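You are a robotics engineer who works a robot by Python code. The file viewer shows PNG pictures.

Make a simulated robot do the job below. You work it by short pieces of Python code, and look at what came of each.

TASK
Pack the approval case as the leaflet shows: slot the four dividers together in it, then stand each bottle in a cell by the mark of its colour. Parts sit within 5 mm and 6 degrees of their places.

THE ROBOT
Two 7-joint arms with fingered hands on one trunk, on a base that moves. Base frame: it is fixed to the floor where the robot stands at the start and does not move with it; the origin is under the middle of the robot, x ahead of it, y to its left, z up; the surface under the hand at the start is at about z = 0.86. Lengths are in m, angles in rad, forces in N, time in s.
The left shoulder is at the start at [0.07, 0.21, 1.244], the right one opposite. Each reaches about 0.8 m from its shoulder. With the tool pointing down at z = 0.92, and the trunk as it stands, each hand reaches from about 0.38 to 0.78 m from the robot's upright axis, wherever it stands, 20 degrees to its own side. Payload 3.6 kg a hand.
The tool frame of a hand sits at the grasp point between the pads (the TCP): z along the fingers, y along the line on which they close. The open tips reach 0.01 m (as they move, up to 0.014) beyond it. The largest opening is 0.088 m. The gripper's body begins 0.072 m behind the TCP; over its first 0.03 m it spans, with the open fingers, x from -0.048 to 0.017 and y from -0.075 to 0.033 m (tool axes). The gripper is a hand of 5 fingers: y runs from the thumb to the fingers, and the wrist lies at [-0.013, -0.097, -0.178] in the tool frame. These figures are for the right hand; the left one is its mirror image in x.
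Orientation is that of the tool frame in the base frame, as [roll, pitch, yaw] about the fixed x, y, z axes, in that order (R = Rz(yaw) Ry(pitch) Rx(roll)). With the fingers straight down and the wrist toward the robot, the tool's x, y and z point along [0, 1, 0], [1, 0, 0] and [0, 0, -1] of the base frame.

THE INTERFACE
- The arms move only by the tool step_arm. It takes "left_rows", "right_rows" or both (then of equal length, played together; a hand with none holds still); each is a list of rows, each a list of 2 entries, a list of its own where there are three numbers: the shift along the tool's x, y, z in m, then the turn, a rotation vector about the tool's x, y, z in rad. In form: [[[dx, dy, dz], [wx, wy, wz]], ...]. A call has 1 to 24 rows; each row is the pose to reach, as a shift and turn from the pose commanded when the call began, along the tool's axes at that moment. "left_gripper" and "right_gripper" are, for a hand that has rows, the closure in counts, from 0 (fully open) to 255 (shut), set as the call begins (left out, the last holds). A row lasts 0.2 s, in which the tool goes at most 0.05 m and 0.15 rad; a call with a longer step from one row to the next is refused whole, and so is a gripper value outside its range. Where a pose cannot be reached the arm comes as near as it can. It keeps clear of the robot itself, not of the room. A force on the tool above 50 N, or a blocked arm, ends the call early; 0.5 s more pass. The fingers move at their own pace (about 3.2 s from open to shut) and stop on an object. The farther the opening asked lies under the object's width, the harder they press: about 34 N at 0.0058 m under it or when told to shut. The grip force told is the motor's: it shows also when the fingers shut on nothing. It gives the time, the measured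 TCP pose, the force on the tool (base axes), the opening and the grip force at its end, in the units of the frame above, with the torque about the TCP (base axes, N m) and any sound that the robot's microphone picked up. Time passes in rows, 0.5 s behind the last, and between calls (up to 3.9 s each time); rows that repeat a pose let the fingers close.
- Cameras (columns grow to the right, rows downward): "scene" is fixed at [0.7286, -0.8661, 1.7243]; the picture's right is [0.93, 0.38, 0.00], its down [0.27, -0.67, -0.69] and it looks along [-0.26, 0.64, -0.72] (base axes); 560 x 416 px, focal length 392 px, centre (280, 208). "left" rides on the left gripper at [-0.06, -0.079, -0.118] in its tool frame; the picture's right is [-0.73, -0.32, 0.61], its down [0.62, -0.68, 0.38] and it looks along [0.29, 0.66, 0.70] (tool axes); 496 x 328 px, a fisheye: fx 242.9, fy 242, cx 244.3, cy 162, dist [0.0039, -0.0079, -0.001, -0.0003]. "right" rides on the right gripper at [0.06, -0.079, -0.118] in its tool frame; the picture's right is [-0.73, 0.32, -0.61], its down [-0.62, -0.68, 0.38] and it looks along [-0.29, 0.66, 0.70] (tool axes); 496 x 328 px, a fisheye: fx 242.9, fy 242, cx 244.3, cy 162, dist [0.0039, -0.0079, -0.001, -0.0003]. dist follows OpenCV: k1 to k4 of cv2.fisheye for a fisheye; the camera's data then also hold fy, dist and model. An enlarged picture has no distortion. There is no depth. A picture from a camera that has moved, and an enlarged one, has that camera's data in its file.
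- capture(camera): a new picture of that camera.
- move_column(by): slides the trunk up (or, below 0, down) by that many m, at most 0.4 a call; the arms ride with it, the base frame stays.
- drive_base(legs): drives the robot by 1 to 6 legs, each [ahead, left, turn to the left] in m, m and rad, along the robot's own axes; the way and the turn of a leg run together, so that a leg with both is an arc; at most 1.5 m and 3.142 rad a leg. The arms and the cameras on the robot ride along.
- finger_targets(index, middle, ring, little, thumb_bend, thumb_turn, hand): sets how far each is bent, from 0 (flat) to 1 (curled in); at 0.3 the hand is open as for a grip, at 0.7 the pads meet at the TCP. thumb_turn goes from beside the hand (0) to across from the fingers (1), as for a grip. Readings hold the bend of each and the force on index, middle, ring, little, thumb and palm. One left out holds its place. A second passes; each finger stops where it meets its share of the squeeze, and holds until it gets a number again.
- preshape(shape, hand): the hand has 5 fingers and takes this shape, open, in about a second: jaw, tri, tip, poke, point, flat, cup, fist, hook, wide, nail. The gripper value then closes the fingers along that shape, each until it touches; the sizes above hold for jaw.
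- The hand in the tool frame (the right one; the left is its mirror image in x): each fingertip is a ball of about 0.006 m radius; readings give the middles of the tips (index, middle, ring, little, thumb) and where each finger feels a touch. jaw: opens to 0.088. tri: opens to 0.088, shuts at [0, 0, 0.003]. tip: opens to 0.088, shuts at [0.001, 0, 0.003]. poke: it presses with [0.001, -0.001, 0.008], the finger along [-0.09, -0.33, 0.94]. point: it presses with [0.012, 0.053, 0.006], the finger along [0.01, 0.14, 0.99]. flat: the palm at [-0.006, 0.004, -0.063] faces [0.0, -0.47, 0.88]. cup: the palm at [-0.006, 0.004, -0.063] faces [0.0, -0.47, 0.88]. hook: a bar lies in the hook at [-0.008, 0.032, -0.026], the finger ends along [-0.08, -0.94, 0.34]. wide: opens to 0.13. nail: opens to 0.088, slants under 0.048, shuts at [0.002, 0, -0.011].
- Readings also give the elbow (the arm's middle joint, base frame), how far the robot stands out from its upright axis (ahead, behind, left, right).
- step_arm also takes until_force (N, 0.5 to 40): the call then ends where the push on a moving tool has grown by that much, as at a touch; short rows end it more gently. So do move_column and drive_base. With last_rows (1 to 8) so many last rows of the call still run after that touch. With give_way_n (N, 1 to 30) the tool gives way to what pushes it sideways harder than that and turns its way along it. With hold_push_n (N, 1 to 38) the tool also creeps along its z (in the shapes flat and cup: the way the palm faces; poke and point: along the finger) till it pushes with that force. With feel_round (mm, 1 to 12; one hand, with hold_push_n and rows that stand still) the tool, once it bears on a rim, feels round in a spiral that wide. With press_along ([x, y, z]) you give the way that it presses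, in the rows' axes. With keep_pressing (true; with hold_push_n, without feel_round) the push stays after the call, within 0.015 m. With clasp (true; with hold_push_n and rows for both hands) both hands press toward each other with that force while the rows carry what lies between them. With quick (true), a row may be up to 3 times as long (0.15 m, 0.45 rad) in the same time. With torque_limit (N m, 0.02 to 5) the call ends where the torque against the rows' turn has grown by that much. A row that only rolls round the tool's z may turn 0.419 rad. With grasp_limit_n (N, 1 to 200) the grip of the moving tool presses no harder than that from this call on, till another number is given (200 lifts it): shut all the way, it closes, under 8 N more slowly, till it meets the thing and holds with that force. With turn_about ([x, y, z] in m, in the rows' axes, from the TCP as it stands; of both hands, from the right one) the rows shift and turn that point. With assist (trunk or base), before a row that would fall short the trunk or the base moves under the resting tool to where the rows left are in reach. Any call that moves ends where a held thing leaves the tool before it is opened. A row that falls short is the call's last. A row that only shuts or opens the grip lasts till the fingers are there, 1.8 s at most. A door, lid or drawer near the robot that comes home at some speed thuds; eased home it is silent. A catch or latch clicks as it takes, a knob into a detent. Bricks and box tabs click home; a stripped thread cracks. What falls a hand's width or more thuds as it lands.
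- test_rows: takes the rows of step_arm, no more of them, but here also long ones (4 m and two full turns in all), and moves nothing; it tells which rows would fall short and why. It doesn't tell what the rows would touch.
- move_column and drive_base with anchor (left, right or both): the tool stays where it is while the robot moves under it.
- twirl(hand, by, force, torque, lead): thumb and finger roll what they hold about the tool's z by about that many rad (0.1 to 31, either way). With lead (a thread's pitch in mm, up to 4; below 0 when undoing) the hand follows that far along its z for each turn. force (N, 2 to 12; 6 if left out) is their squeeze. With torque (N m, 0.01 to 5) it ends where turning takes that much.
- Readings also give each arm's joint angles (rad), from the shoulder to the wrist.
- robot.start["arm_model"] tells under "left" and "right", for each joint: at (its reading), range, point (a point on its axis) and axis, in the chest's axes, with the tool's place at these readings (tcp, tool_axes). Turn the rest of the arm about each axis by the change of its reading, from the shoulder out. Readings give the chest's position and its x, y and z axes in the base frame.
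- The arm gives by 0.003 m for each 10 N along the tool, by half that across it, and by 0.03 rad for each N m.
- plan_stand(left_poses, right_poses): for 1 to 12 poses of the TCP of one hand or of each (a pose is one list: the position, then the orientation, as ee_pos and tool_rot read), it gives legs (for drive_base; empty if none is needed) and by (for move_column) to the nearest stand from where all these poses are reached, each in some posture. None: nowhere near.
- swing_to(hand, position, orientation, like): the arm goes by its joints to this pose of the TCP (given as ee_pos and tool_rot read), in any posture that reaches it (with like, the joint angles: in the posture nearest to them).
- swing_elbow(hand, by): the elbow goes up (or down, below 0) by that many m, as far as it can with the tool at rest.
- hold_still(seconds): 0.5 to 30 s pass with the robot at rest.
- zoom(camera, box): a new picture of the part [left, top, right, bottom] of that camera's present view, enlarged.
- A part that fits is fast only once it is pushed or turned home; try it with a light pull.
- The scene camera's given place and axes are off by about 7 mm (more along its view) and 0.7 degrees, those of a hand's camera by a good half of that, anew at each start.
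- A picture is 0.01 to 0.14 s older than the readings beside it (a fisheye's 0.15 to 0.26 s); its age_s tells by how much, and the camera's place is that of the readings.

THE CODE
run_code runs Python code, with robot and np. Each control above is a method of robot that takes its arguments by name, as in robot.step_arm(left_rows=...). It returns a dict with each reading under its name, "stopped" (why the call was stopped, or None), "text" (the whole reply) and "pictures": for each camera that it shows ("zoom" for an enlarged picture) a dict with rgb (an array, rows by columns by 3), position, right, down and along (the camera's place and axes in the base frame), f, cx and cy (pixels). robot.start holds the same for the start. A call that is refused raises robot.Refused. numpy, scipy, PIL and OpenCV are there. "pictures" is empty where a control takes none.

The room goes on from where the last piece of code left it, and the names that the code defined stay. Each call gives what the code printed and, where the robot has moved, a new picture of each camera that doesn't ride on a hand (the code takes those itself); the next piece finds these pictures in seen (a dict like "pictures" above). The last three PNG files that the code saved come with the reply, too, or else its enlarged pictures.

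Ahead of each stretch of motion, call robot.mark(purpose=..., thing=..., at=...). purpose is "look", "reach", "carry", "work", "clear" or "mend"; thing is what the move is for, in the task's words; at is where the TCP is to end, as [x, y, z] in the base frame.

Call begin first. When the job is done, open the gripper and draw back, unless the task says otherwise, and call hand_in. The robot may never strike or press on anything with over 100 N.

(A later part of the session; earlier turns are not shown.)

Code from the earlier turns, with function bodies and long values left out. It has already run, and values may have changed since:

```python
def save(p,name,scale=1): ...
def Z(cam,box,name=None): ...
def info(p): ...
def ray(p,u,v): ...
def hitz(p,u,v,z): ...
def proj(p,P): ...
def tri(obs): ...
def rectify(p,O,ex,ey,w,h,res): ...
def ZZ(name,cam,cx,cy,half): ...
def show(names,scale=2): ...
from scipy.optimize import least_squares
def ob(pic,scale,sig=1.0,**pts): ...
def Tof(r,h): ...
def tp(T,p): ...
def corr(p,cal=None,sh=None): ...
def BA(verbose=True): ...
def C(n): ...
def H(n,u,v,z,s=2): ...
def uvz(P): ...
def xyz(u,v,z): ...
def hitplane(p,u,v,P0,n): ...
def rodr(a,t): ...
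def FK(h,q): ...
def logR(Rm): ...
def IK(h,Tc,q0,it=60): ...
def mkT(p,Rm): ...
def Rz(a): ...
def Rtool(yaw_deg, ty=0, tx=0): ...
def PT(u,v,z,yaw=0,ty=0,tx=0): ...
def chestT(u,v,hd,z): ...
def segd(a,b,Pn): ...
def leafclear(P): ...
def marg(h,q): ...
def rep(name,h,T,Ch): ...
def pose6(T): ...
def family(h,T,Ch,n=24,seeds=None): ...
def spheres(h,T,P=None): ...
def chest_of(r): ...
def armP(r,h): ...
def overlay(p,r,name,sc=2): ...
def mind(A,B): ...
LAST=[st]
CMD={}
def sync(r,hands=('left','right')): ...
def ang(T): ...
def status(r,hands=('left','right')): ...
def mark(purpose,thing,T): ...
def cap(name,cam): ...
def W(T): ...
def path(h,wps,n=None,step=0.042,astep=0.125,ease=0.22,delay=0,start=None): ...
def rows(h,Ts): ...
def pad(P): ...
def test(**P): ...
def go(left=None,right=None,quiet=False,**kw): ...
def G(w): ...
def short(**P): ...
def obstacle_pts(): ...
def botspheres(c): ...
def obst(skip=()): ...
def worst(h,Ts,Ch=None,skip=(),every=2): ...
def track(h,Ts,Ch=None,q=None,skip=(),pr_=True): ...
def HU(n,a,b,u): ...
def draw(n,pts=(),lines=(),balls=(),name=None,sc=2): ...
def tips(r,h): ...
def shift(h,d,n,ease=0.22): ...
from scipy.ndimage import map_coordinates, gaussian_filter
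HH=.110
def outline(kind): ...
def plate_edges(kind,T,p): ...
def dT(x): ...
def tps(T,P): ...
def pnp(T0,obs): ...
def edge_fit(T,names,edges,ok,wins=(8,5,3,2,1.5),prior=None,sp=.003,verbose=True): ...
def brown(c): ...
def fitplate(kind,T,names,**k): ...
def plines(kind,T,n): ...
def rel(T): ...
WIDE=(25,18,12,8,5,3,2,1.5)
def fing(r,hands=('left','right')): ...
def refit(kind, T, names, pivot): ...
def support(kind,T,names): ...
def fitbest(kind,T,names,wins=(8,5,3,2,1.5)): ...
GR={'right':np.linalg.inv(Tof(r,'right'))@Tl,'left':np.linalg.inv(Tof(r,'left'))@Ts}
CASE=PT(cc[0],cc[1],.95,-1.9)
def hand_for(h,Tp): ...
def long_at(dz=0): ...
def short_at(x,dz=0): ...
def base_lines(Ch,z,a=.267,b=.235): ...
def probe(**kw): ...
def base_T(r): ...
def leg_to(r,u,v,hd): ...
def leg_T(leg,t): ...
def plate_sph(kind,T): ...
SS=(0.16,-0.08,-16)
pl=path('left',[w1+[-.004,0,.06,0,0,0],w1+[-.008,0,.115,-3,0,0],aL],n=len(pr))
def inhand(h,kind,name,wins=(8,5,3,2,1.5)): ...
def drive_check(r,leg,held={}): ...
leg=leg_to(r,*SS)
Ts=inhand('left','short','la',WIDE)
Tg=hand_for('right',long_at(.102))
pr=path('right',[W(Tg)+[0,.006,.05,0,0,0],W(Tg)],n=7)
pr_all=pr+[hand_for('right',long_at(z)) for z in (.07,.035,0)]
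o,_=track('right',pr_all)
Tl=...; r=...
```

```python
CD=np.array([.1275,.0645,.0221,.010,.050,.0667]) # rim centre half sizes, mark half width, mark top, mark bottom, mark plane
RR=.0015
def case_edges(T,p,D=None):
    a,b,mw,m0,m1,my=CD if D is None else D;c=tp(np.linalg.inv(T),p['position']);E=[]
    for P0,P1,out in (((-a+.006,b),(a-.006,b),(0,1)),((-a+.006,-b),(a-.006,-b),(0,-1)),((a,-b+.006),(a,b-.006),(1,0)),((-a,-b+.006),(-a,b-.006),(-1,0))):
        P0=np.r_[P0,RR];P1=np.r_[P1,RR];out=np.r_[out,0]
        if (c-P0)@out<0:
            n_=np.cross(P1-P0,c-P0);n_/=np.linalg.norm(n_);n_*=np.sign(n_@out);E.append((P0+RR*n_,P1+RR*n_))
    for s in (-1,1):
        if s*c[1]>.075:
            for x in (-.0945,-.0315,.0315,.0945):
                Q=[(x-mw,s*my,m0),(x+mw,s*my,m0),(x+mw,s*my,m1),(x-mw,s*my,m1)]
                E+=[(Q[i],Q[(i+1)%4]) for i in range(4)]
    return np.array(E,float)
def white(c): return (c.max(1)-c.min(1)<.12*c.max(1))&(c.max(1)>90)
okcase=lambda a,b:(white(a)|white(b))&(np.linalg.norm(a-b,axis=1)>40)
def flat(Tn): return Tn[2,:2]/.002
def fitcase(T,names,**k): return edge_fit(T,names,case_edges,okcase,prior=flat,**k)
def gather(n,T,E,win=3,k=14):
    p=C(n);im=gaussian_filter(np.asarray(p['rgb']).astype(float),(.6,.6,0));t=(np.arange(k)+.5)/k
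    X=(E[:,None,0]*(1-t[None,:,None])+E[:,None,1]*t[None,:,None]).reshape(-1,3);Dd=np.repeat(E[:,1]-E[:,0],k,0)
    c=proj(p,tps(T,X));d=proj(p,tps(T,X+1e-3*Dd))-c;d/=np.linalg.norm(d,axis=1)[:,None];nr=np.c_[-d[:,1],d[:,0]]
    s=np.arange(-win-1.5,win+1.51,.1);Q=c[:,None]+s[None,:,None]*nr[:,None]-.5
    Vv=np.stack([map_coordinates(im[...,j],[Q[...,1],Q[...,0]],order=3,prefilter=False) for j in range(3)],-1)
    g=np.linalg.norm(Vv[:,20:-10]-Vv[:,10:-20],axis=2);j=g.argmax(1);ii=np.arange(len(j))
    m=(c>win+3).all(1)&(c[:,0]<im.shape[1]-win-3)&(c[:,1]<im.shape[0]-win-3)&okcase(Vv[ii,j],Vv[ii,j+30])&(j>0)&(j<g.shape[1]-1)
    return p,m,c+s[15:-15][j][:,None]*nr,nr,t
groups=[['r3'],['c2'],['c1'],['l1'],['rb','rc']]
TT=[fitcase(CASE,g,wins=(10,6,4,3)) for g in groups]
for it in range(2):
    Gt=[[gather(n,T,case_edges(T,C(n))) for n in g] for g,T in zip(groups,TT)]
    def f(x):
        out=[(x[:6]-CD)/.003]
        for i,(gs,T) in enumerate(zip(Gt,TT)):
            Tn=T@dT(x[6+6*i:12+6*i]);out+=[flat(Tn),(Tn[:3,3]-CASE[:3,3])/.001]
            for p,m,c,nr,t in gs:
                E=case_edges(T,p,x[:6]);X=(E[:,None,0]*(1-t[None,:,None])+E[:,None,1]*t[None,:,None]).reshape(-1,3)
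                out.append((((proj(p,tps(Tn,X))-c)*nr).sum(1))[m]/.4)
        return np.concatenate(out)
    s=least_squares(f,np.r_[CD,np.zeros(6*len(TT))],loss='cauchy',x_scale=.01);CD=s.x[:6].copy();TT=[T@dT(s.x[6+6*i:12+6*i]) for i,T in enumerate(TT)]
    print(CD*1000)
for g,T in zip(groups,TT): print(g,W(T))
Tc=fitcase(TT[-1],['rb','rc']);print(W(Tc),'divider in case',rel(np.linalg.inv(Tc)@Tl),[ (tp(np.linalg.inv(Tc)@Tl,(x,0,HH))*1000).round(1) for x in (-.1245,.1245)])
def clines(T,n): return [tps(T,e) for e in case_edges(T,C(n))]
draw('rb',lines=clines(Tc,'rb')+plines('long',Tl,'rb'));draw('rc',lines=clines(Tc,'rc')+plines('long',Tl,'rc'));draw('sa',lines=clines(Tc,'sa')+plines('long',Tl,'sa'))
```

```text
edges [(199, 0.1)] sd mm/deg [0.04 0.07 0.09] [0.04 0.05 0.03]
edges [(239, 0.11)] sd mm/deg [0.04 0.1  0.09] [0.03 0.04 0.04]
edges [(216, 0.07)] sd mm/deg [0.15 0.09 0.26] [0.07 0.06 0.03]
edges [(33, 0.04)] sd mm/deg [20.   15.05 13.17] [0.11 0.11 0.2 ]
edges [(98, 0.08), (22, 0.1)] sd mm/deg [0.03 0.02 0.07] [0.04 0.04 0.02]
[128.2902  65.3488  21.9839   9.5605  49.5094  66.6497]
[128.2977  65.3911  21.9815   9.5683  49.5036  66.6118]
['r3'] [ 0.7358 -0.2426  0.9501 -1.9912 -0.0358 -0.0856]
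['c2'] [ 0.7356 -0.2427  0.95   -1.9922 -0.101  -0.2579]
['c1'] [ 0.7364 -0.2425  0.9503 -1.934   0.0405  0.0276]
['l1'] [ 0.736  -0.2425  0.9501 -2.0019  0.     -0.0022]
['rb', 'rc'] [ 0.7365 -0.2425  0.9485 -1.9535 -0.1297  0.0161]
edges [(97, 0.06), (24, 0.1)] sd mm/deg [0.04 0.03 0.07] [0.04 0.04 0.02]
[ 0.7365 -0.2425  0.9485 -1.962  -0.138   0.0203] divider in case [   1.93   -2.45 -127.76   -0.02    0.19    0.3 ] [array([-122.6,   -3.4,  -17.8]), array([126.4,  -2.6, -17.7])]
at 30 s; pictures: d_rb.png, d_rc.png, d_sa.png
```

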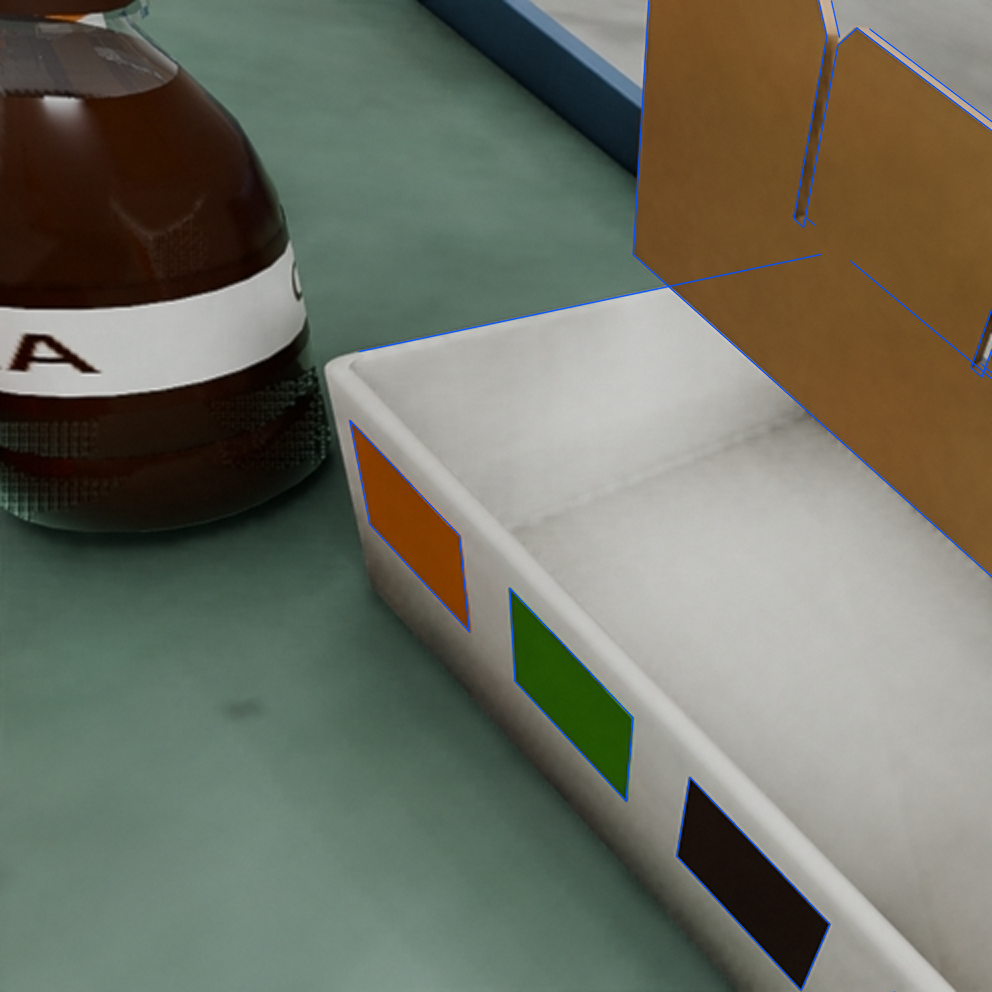

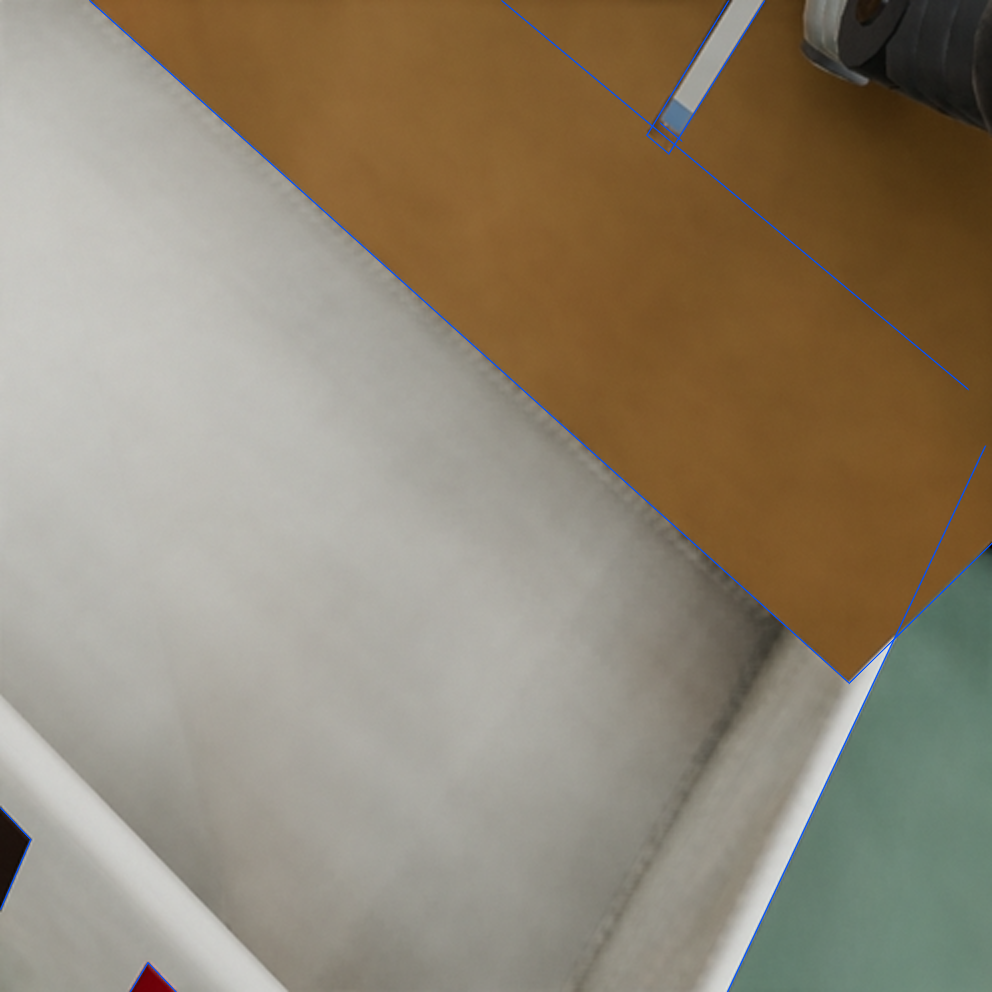

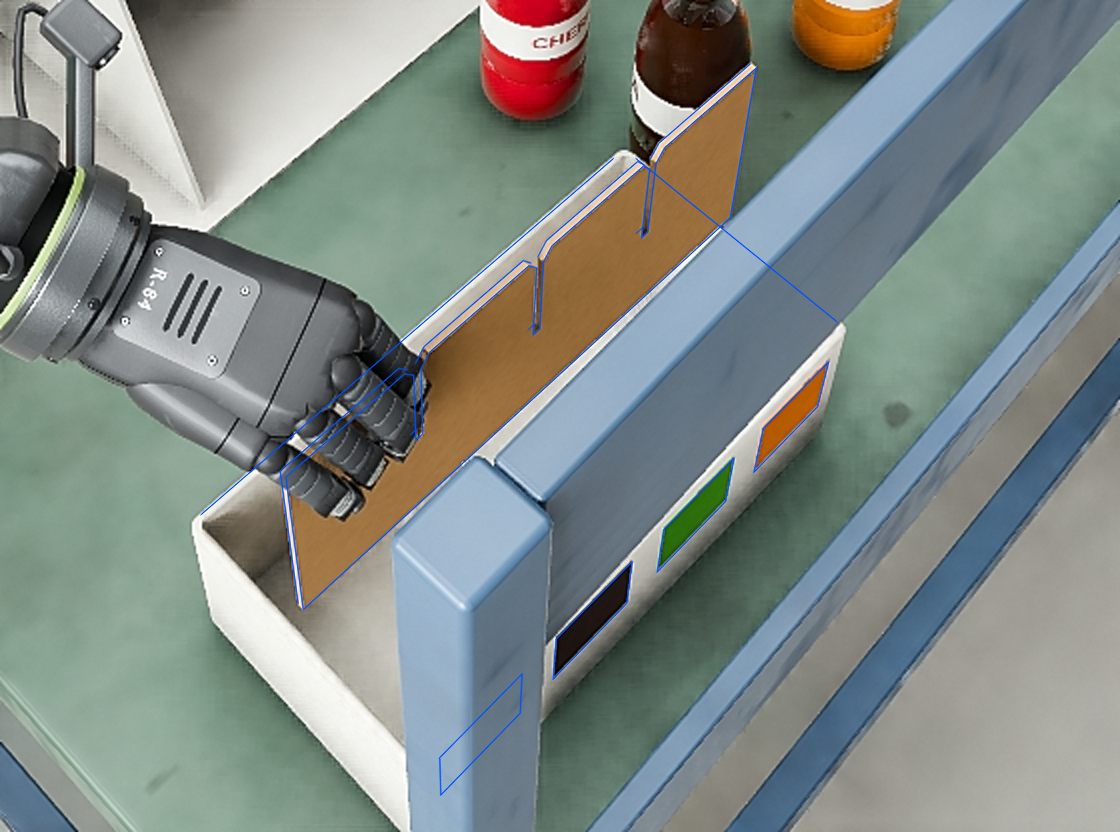

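```python
CASE=Tc.copy()
def servo(h,Tp_now,Tp_goal): return Tp_goal@np.linalg.inv(Tp_now)@Tof(LAST[0],h)
def incase(x,y,z,yaw=0): return CASE@mkT([x,y,z],Rz(np.radians(yaw)))
def look_long():
    global Tl,Tc
    Tl=inhand('right','long','ra');ZZ('rb','right',70,170,72);ZZ('rc','right',190,245,84)
    Tc=fitcase(CASE,['rb','rc'],wins=(10,6,4,3,2))
    D=np.linalg.inv(Tc)@Tl;print('case',W(Tc),'divider in case',rel(D),[(tp(D,(x,0,HH))*1000).round(1) for x in (-.1245,.1245)]);return D
sync(r)
Tg=servo('right',Tl,incase(0,0,-HH-.003))
r=go(right=path('right',[W(Tg)],n=2)+[Tg]);sync(r)
D=look_long()
draw('rb',lines=clines(Tc,'rb')+plines('long',Tl,'rb'));draw('rc',lines=clines(Tc,'rc')+plines('long',Tl,'rc'))
```

```text
err right [ 2.2  0.9 -0.2] mm [ 0.08 -0.26 -0.11] deg
["right joints allow a turn about the tool's z of: [2.793, -1.571]"]
t 30.8 stopped None base [ 0.161 -0.077] -15.2 chest z 1.3212 []
  right [ 0.7317 -0.3186  1.0454] [ 20.3   15.24 -22.15] F [0.8 0.4 0.2] M [0.01 0.04 0.03] w 0.0 g 15.1 ff [9.3, 5.5, 0.2, 0.0, 15.2, 0.0]
     q [1.489, 0.738, -1.946, 1.571, 0.724, -0.12, 1.124] elbow [ 0.363 -0.541  1.288] leaf clr 0.097
support 0.94 edges [(382, 0.13)] sd mm/deg [0.03 0.04 0.03] [0.02 0.02 0.02]
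right in hand [ 72.8   29.26  14.35 -22.56  15.14  21.84] change [ 0.43 -1.11 -0.92 -0.04  0.05 -0.09]
edges [(76, 0.14), (55, 0.13)] sd mm/deg [0.03 0.03 0.08] [0.04 0.04 0.02]
case [ 0.7367 -0.2411  0.9484 -1.9688 -0.0401  0.127 ] divider in case [   0.09    0.68 -113.98   -0.05    0.15   -0.45] [array([-124.5,    1.2,   -4.1]), array([124.5,   1.9,  -3.9])]
at 31 s; pictures: scene, d_rb.png, d_rc.png
```

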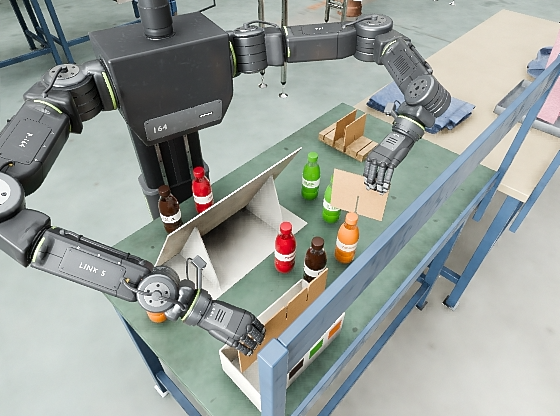

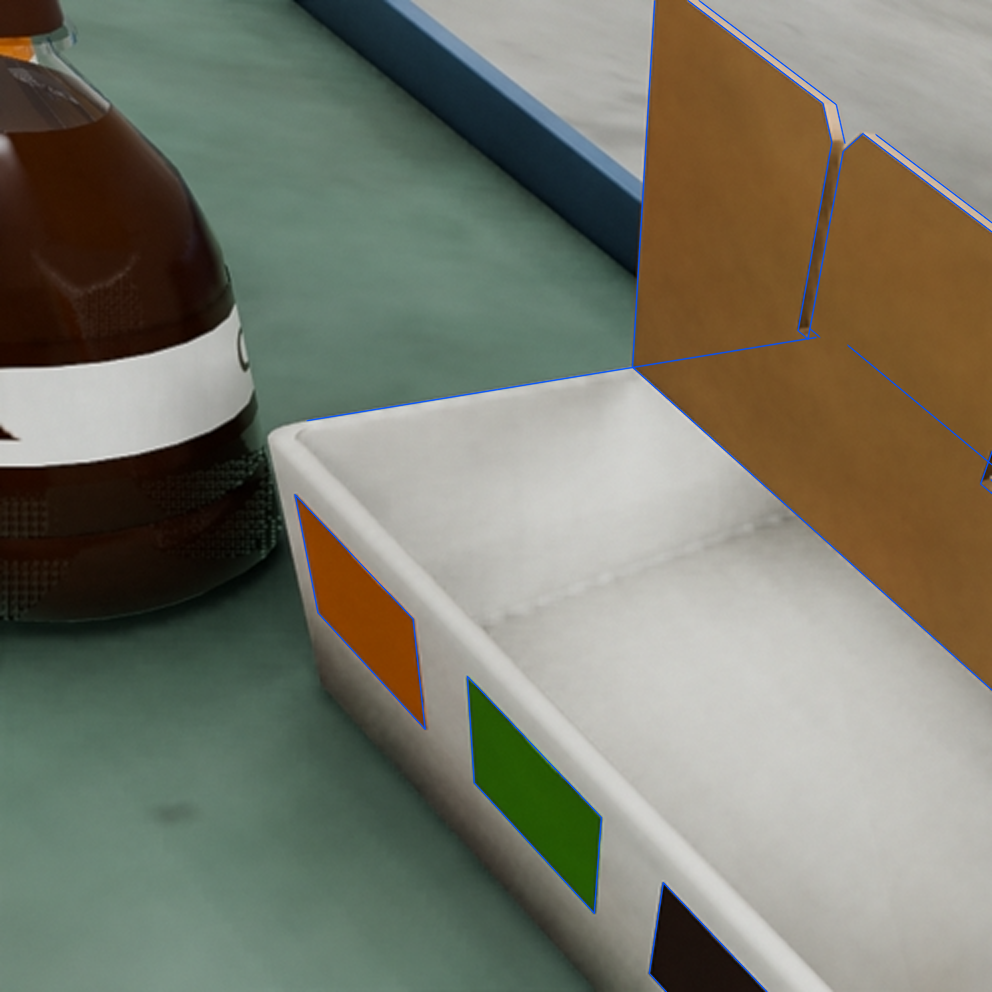

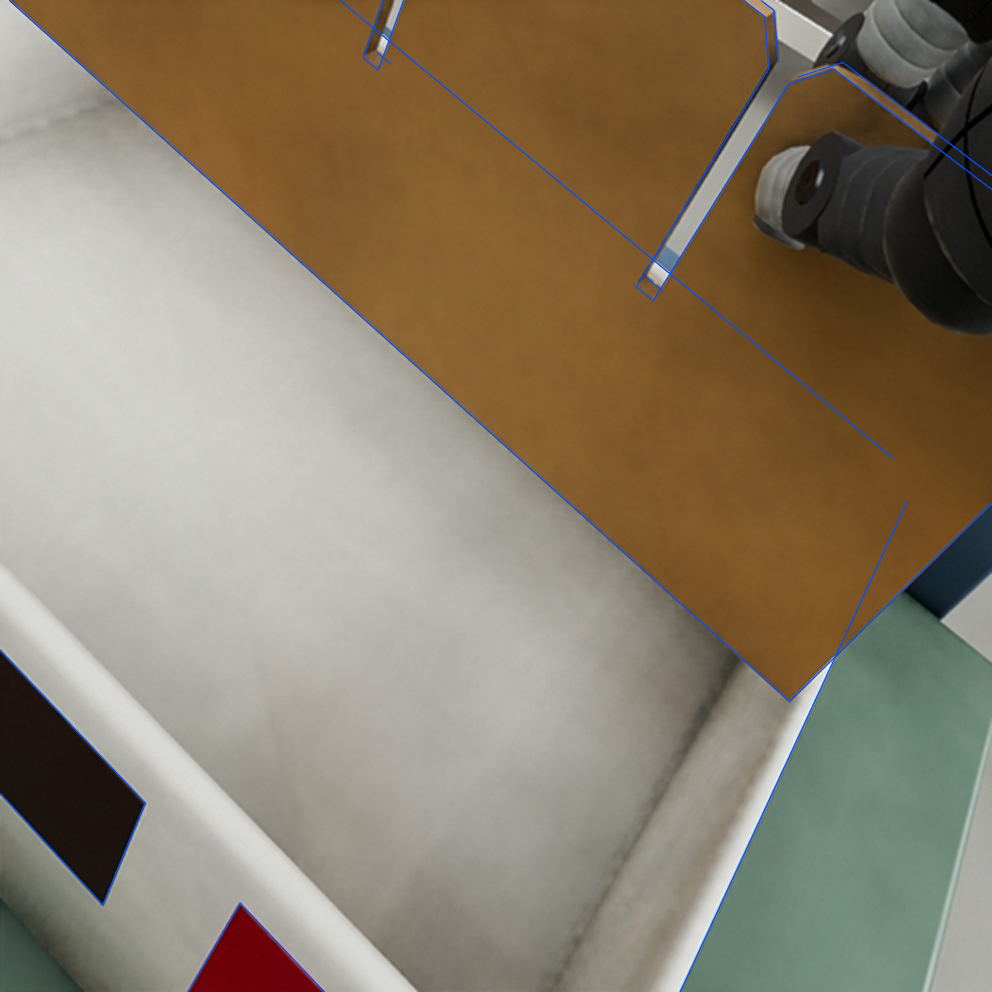

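```python
def relgoal(h,D,goal): return CASE@goal@np.linalg.inv(D)@np.linalg.inv(CASE)@CMD[h]
def gl(x,y,z,yaw=0): return mkT([x,y,z],Rz(np.radians(yaw)))
Tg=relgoal('right',D,gl(0,0,-HH+.076))
r=go(right=path('right',[W(Tg)],n=8),until_force=3);sync(r)
def look_long():
    global Tl,Tc
    Tl=inhand('right','long','ra');p=C('raw')
    ZZ('rb','right',*proj(p,tp(CASE,(.06,-.04,0.01)))[0],85);ZZ('rc','right',*proj(p,tp(CASE,(-.085,-.04,0.01)))[0],90)
    Tc=fitcase(CASE,['rb','rc'],wins=(10,6,4,3,2))
    D=np.linalg.inv(Tc)@Tl;print('case',W(Tc),'divider in case',rel(D),[(tp(D,(x,0,HH))*1000).round(1) for x in (-.1245,.1245)]);return D
D=look_long()
draw('rb',lines=clines(Tc,'rb')+plines('long',Tl,'rb'));draw('rc',lines=clines(Tc,'rc')+plines('long',Tl,'rc'))
```

```text
err right [ 0.7 -2.5 -3.2] mm [ 0.11 -0.26 -0.12] deg
["right joints allow a turn about the tool's z of: [2.793, -1.222]"]
t 34.6 stopped None base [ 0.161 -0.077] -15.2 chest z 1.3212 []
  right [ 0.7318 -0.3214  0.9622] [ 20.3   15.47 -22.04] F [ 0.5 -0.2  0.4] M [ 0.01 -0.02 -0.01] w 0.0 g 15.4 ff [9.4, 5.4, 0.2, 0.0, 15.1, 0.0]
     q [1.23, 0.67, -1.817, 1.381, 0.63, -0.033, 1.063] elbow [ 0.366 -0.523  1.229] leaf clr 0.080
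support 0.94 edges [(357, 0.11)] sd mm/deg [0.03 0.04 0.03] [0.02 0.02 0.02]
right in hand [ 74.19  29.66  13.88 -22.66  15.27  22.01] change [ 1.17 -0.27 -0.93 -0.04  0.16  0.14]
edges [(127, 0.09), (63, 0.12)] sd mm/deg [0.03 0.03 0.03] [0.03 0.02 0.02]
case [ 0.7351 -0.2413  0.9499 -2.0045  0.0269 -0.1713] divider in case [ -1.19   2.5  -30.37   0.01   0.25   0.17] [array([-125.7,    1.6,   79.7]), array([123.3,   2.7,  79.6])]
at 35 s; pictures: scene, d_rb.png, d_rc.png
```

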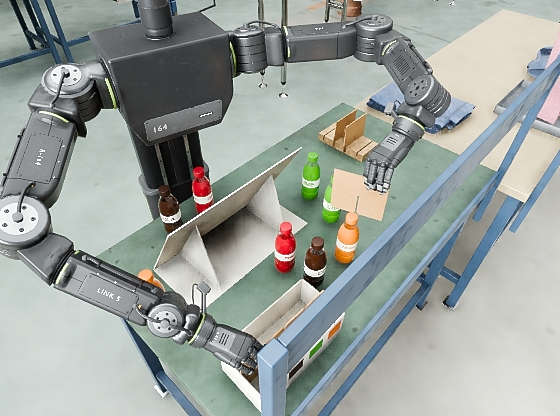

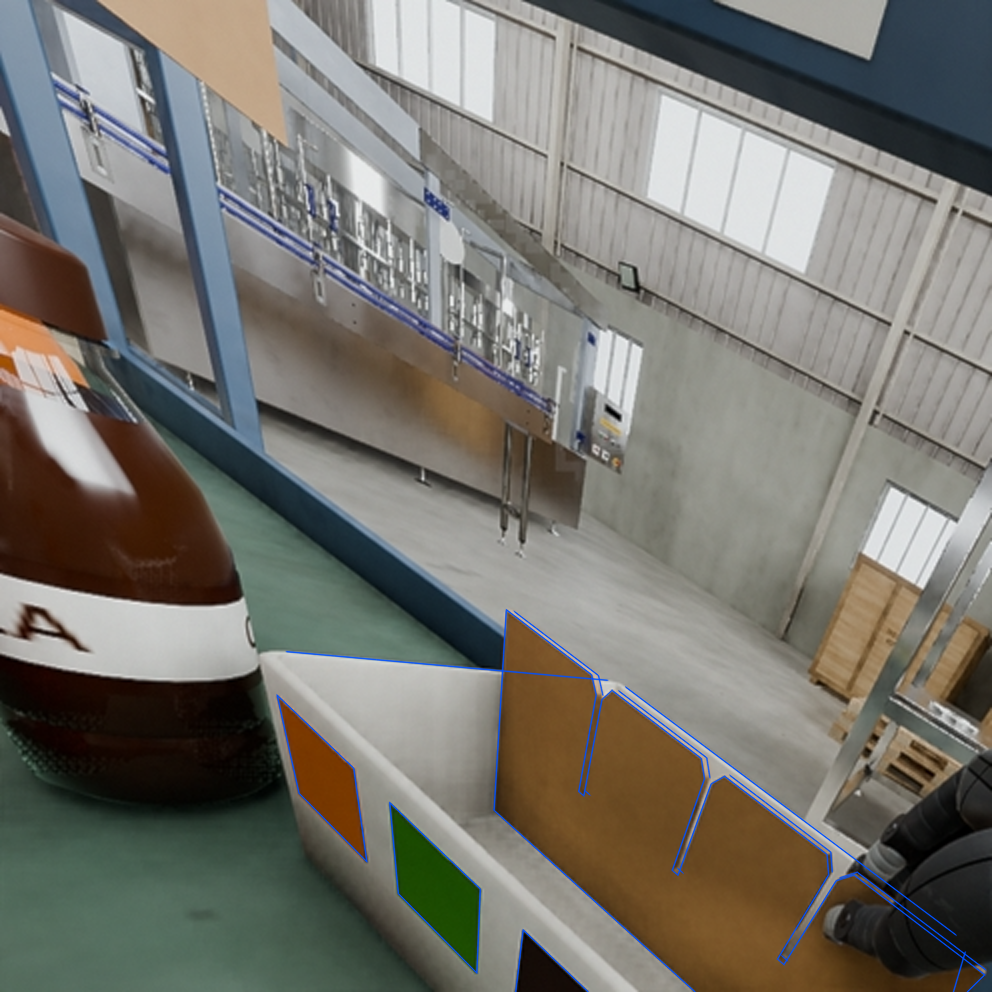

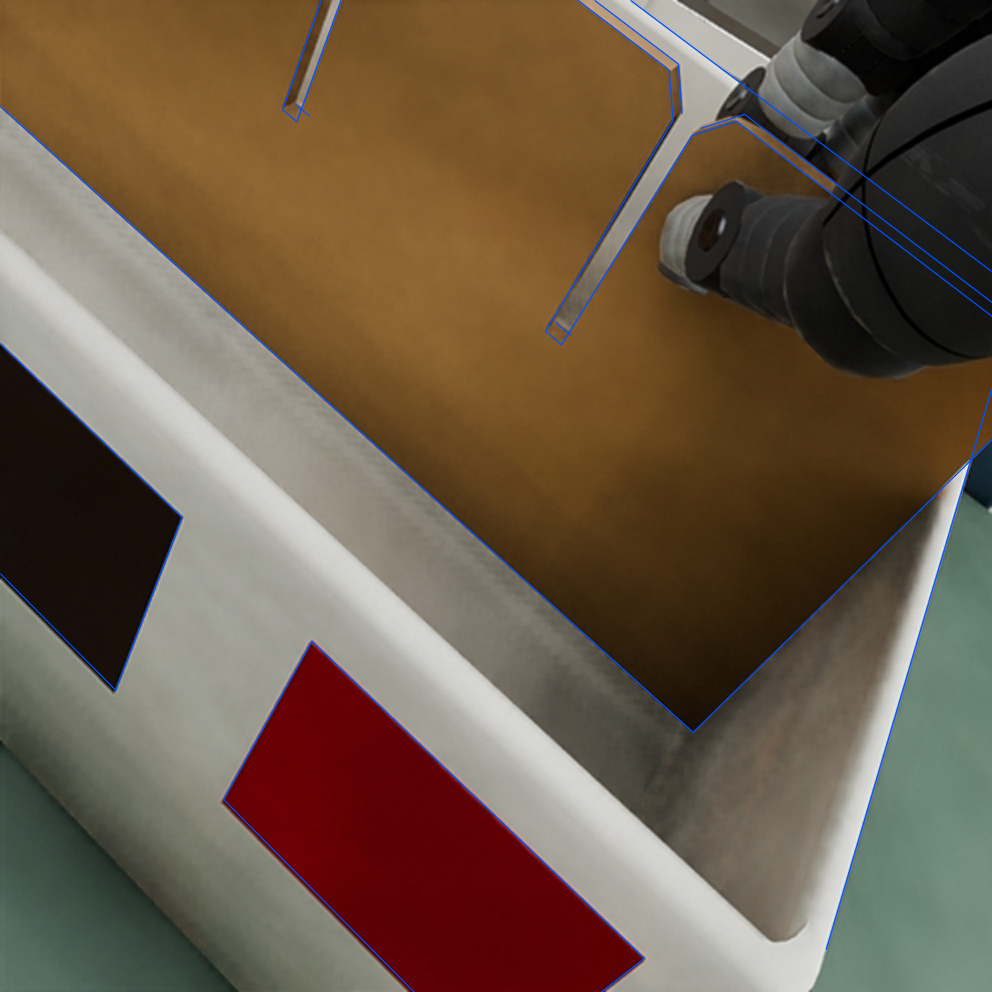

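```python
CASE=PT(.736,-.242,.9493,-1.98)
T1=relgoal('right',D,gl(0,0,-HH+.082));T2=relgoal('right',D,gl(0,0,-HH+.0845));T3=relgoal('right',D,gl(0,0,-HH+.087))
r=go(right=[T1,T2,T3,T3],until_force=2);sync(r);print(r.get('right_mean force'))
D=look_long()
draw('rc',lines=clines(Tc,'rc')+plines('long',Tl,'rc'))
```

```text
err right [-0.7  1.2  2.9] mm [-0.01  0.4   0.21] deg
["right joints allow a turn about the tool's z of: [2.793, -1.222]"]
t 35.6 stopped None base [ 0.161 -0.077] -15.2 chest z 1.3213 []
  right [ 0.729  -0.319   0.9577] [ 20.7   15.53 -21.81] F [ 0.1 -0.8  2.2] M [ 0.02 -0.   -0.02] w 0.0 g 15.1 ff [9.4, 5.6, 0.2, 0.0, 15.3, 0.0]
     q [1.222, 0.663, -1.822, 1.368, 0.628, -0.019, 1.058] elbow [ 0.366 -0.522  1.227] leaf clr 0.080
None
support 0.94 edges [(350, 0.08)] sd mm/deg [0.03 0.05 0.03] [0.02 0.02 0.02]
right in hand [ 72.35  29.13  14.14 -22.67  15.13  21.77] change [-1.68  0.27  0.92 -0.06 -0.13 -0.24]
edges [(131, 0.1), (61, 0.07)] sd mm/deg [0.03 0.03 0.03] [0.03 0.02 0.02]
case [ 0.7344 -0.2423  0.9497 -1.923  -0.08   -0.2644] divider in case [  0.51  -0.01 -25.14   0.03  -0.26   0.25] [array([-123.9,    0.1,   84.9]), array([125.1,  -1.1,  84.8])]
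at 36 s; pictures: scene, d_rc.png
```

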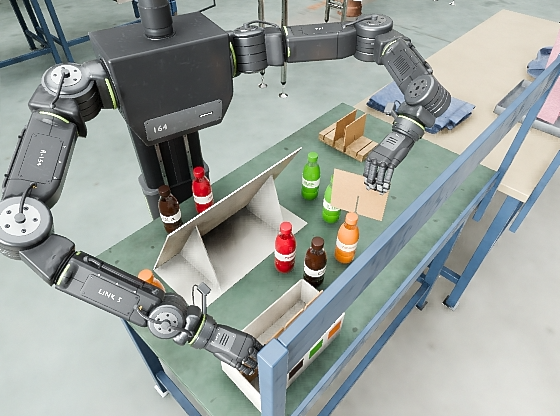

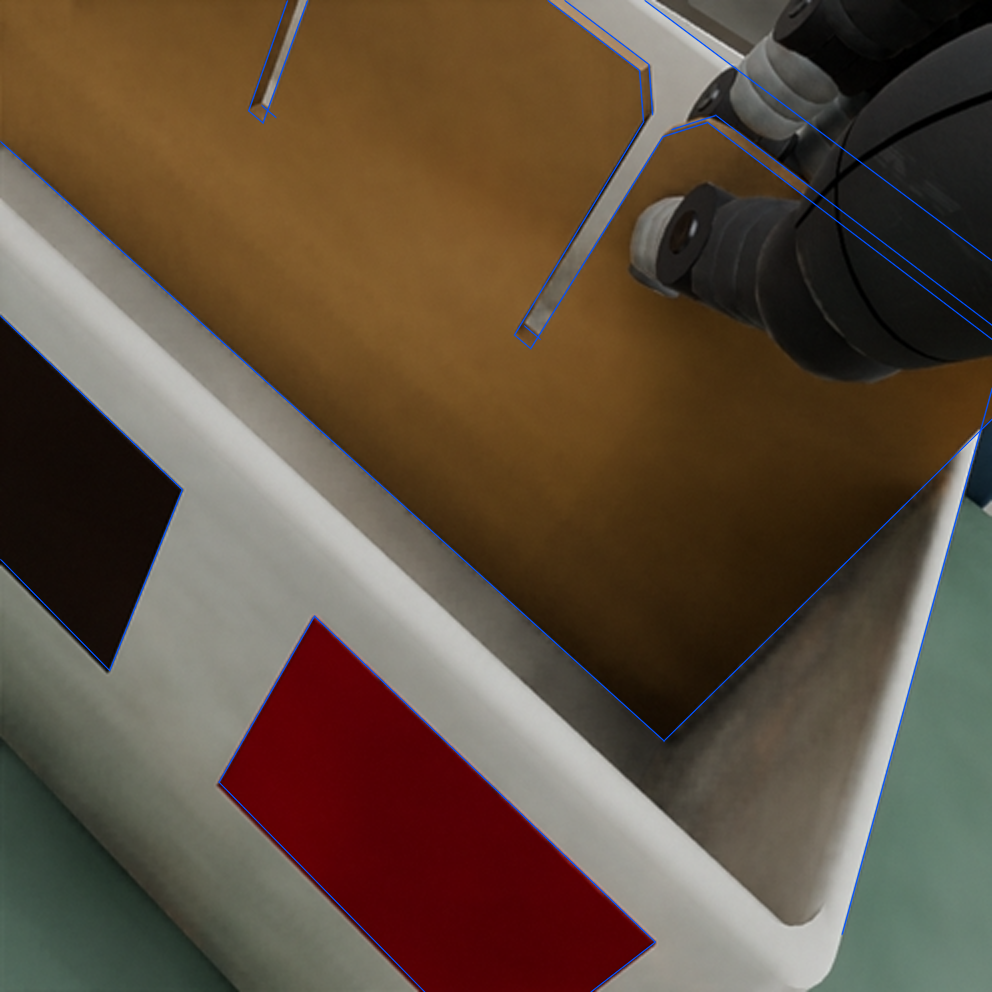

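```python
DL=D.copy();FLOOR=.085
def long_at(dz=0): return CASE@mkT([0,0,FLOOR-HH-dz],np.eye(3))
Tg=hand_for('left',short_at(.063,.122));print(W(Tg))
w=W(Tg)
pl=path('left',[(.75,-.09,1.165,-112,w[4],w[5]),w+[0,.008,.03,0,0,0],w])
pl_all=pl+[hand_for('left',short_at(.063,z)) for z in (.09,.06,.03,0,-.005)]
print(short(left=pl_all));o,_=track('left',pl_all)
print([round(mind(plate_sph('short',T@GR['left']),np.r_[obst(),plate_sph('long',Tl)]),3) for T in pl])
```

```text
[   0.7672   -0.1764    1.0791 -118.9287    6.271    -8.5199]
(14, ['every row is in reach'])
0 [  0.73   0.04   1.18 -99.57   7.74  -8.26] hand 0.068 arm 0.068 e 0.000 m 0.33 [0.5  0.33 1.35] [ 1.8  1.1 -1.8  1.6  2.3 -1.1 -1.3]
1 [   0.73    0.01    1.18 -102.49    7.26   -8.34] hand 0.056 arm 0.056 e 0.000 m 0.32 [0.52 0.31 1.35] [ 1.8  1.  -1.8  1.5  2.4 -1.1 -1.3]
2 [   0.74   -0.03    1.17 -106.25    6.71   -8.44] hand 0.040 arm 0.040 e 0.000 m 0.31 [0.54 0.28 1.35] [ 1.7  0.9 -1.7  1.5  2.4 -1.1 -1.3]
3 [   0.75   -0.07    1.17 -109.88    6.34   -8.51] hand 0.024 arm 0.024 e 0.000 m 0.29 [0.56 0.24 1.34] [ 1.7  0.8 -1.7  1.4  2.4 -1.1 -1.3]
4 [   0.75   -0.1     1.16 -113.36    6.27   -8.52] hand 0.007 arm 0.007 e 0.000 m 0.26 [0.58 0.2  1.34] [ 1.7  0.7 -1.7  1.2  2.4 -1.2 -1.4]
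5 [   0.76   -0.14    1.14 -116.63    6.27   -8.52] hand -0.011 arm -0.011 e 0.000 m 0.22 [0.59 0.16 1.33] [ 1.6  0.5 -1.7  1.1  2.4 -1.2 -1.5]
6 [   0.77   -0.16    1.12 -118.82    6.27   -8.52] hand -0.020 arm -0.019 e 0.000 m 0.19 [0.59 0.12 1.31] [ 1.6  0.4 -1.7  0.9  2.4 -1.2 -1.6]
7 [   0.77   -0.17    1.09 -118.93    6.27   -8.52] hand -0.021 arm -0.020 e 0.000 m 0.20 [0.59 0.11 1.3 ] [ 1.5  0.3 -1.7  0.8  2.4 -1.2 -1.6]
8 [   0.77   -0.18    1.08 -118.93    6.27   -8.52] hand -0.022 arm -0.022 e 0.000 m 0.21 [0.59 0.1  1.29] [ 1.5  0.3 -1.7  0.8  2.4 -1.2 -1.6]
9 [   0.77   -0.18    1.05 -118.93    6.27   -8.52] hand -0.022 arm -0.022 e 0.000 m 0.22 [0.59 0.1  1.27] [ 1.4  0.3 -1.7  0.7  2.4 -1.2 -1.7]
10 [   0.77   -0.18    1.02 -118.93    6.27   -8.52] hand -0.011 arm -0.010 e 0.000 m 0.22 [0.58 0.08 1.26] [ 1.4  0.3 -1.7  0.7  2.4 -1.2 -1.7]
11 [   0.77   -0.18    0.99 -118.93    6.27   -8.52] hand 0.013 arm 0.014 e 0.000 m 0.20 [0.58 0.07 1.24] [ 1.3  0.2 -1.7  0.5  2.4 -1.2 -1.8]
12 [   0.77   -0.18    0.96 -118.93    6.27   -8.52] hand 0.040 arm 0.041 e 0.001 m 0.10 [0.56 0.02 1.22] [ 1.2  0.  -1.7  0.2  2.5 -1.3 -2. ]
13 [   0.77   -0.18    0.95 -118.93    6.27   -8.52] hand 0.045 arm 0.045 e 0.002 m 0.11 [0.56 0.02 1.22] [ 1.2  0.  -1.7  0.2  2.5 -1.3 -2. ]
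[np.float64(0.069), np.float64(0.057), np.float64(0.046), np.float64(0.049), np.float64(0.063), np.float64(0.071), np.float64(0.045), np.float64(0.018), np.float64(0.009)]
at 36 s; pictures: scene
```

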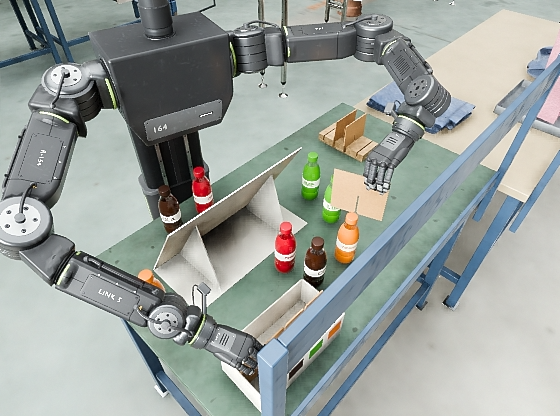

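```python
mark('mend','grip on the cross divider',Tof(r,'left'))
r=robot.finger_targets(index=0.735,middle=0.695,thumb_bend=0.738,hand='left');status(r,())
fing(r,['left'])
cap('law','left');ZZ('la','left',305,165,100);ZZ('sa','scene',360,190,45)
Ts=refit('short',Tof(r,'left')@GR['left'],['la'],(.027,0,.018));Ts=fitbest('short',Ts,['la']);print(W(Ts),rel(np.linalg.inv(Tof(r,'left'))@Ts))
Ts2=fitplate('short',Ts,['sa'],wins=WIDE);print(W(Ts2))
draw('la',lines=plines('short',Ts,'la'));draw('sa',lines=plines('short',Ts2,'sa'))
```

```text
t 36.5 stopped None base [ 0.161 -0.077] -15.2 chest z 1.3213 []
left bend [0.68, 0.68, 0.7, 0.67, 0.71, 1.0] ff [2.5, 0.5, 0.5, 0.1, 3.5, 0.0] 
  tips [[-0.0042, 0.0084, 0.0029], [0.0082, 0.0084, 0.0033], [0.023, 0.0058, 0.0012], [0.037, 0.0109, -0.0103], [-0.0001, -0.0033, 0.0019]] 
  touch [[-0.0055, 0.0038, 0.0036], [0.0081, 0.0025, 0.0033], [0.0236, -0.0007, 0.0014], None, [0.0, 0.0002, 0.0019]]
support 0.93
edges [(196, 0.15)] sd mm/deg [0.03 0.06 0.07] [0.03 0.03 0.04]
support 0.93 edges [(196, 0.15)] sd mm/deg [0.03 0.06 0.07] [0.03 0.03 0.04]
[  0.6999   0.0494   1.1966 -95.6375  -3.0389  -5.8495] [-24.15   4.72 -20.04 -10.42  -4.47   2.1 ]
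edges [(218, 0.06)] sd mm/deg [0.13 0.32 0.21] [0.05 0.03 0.05]
[  0.7003   0.048    1.1976 -92.125   -0.9142  -9.5697]
at 37 s; pictures: scene, d_la.png, d_sa.png
```

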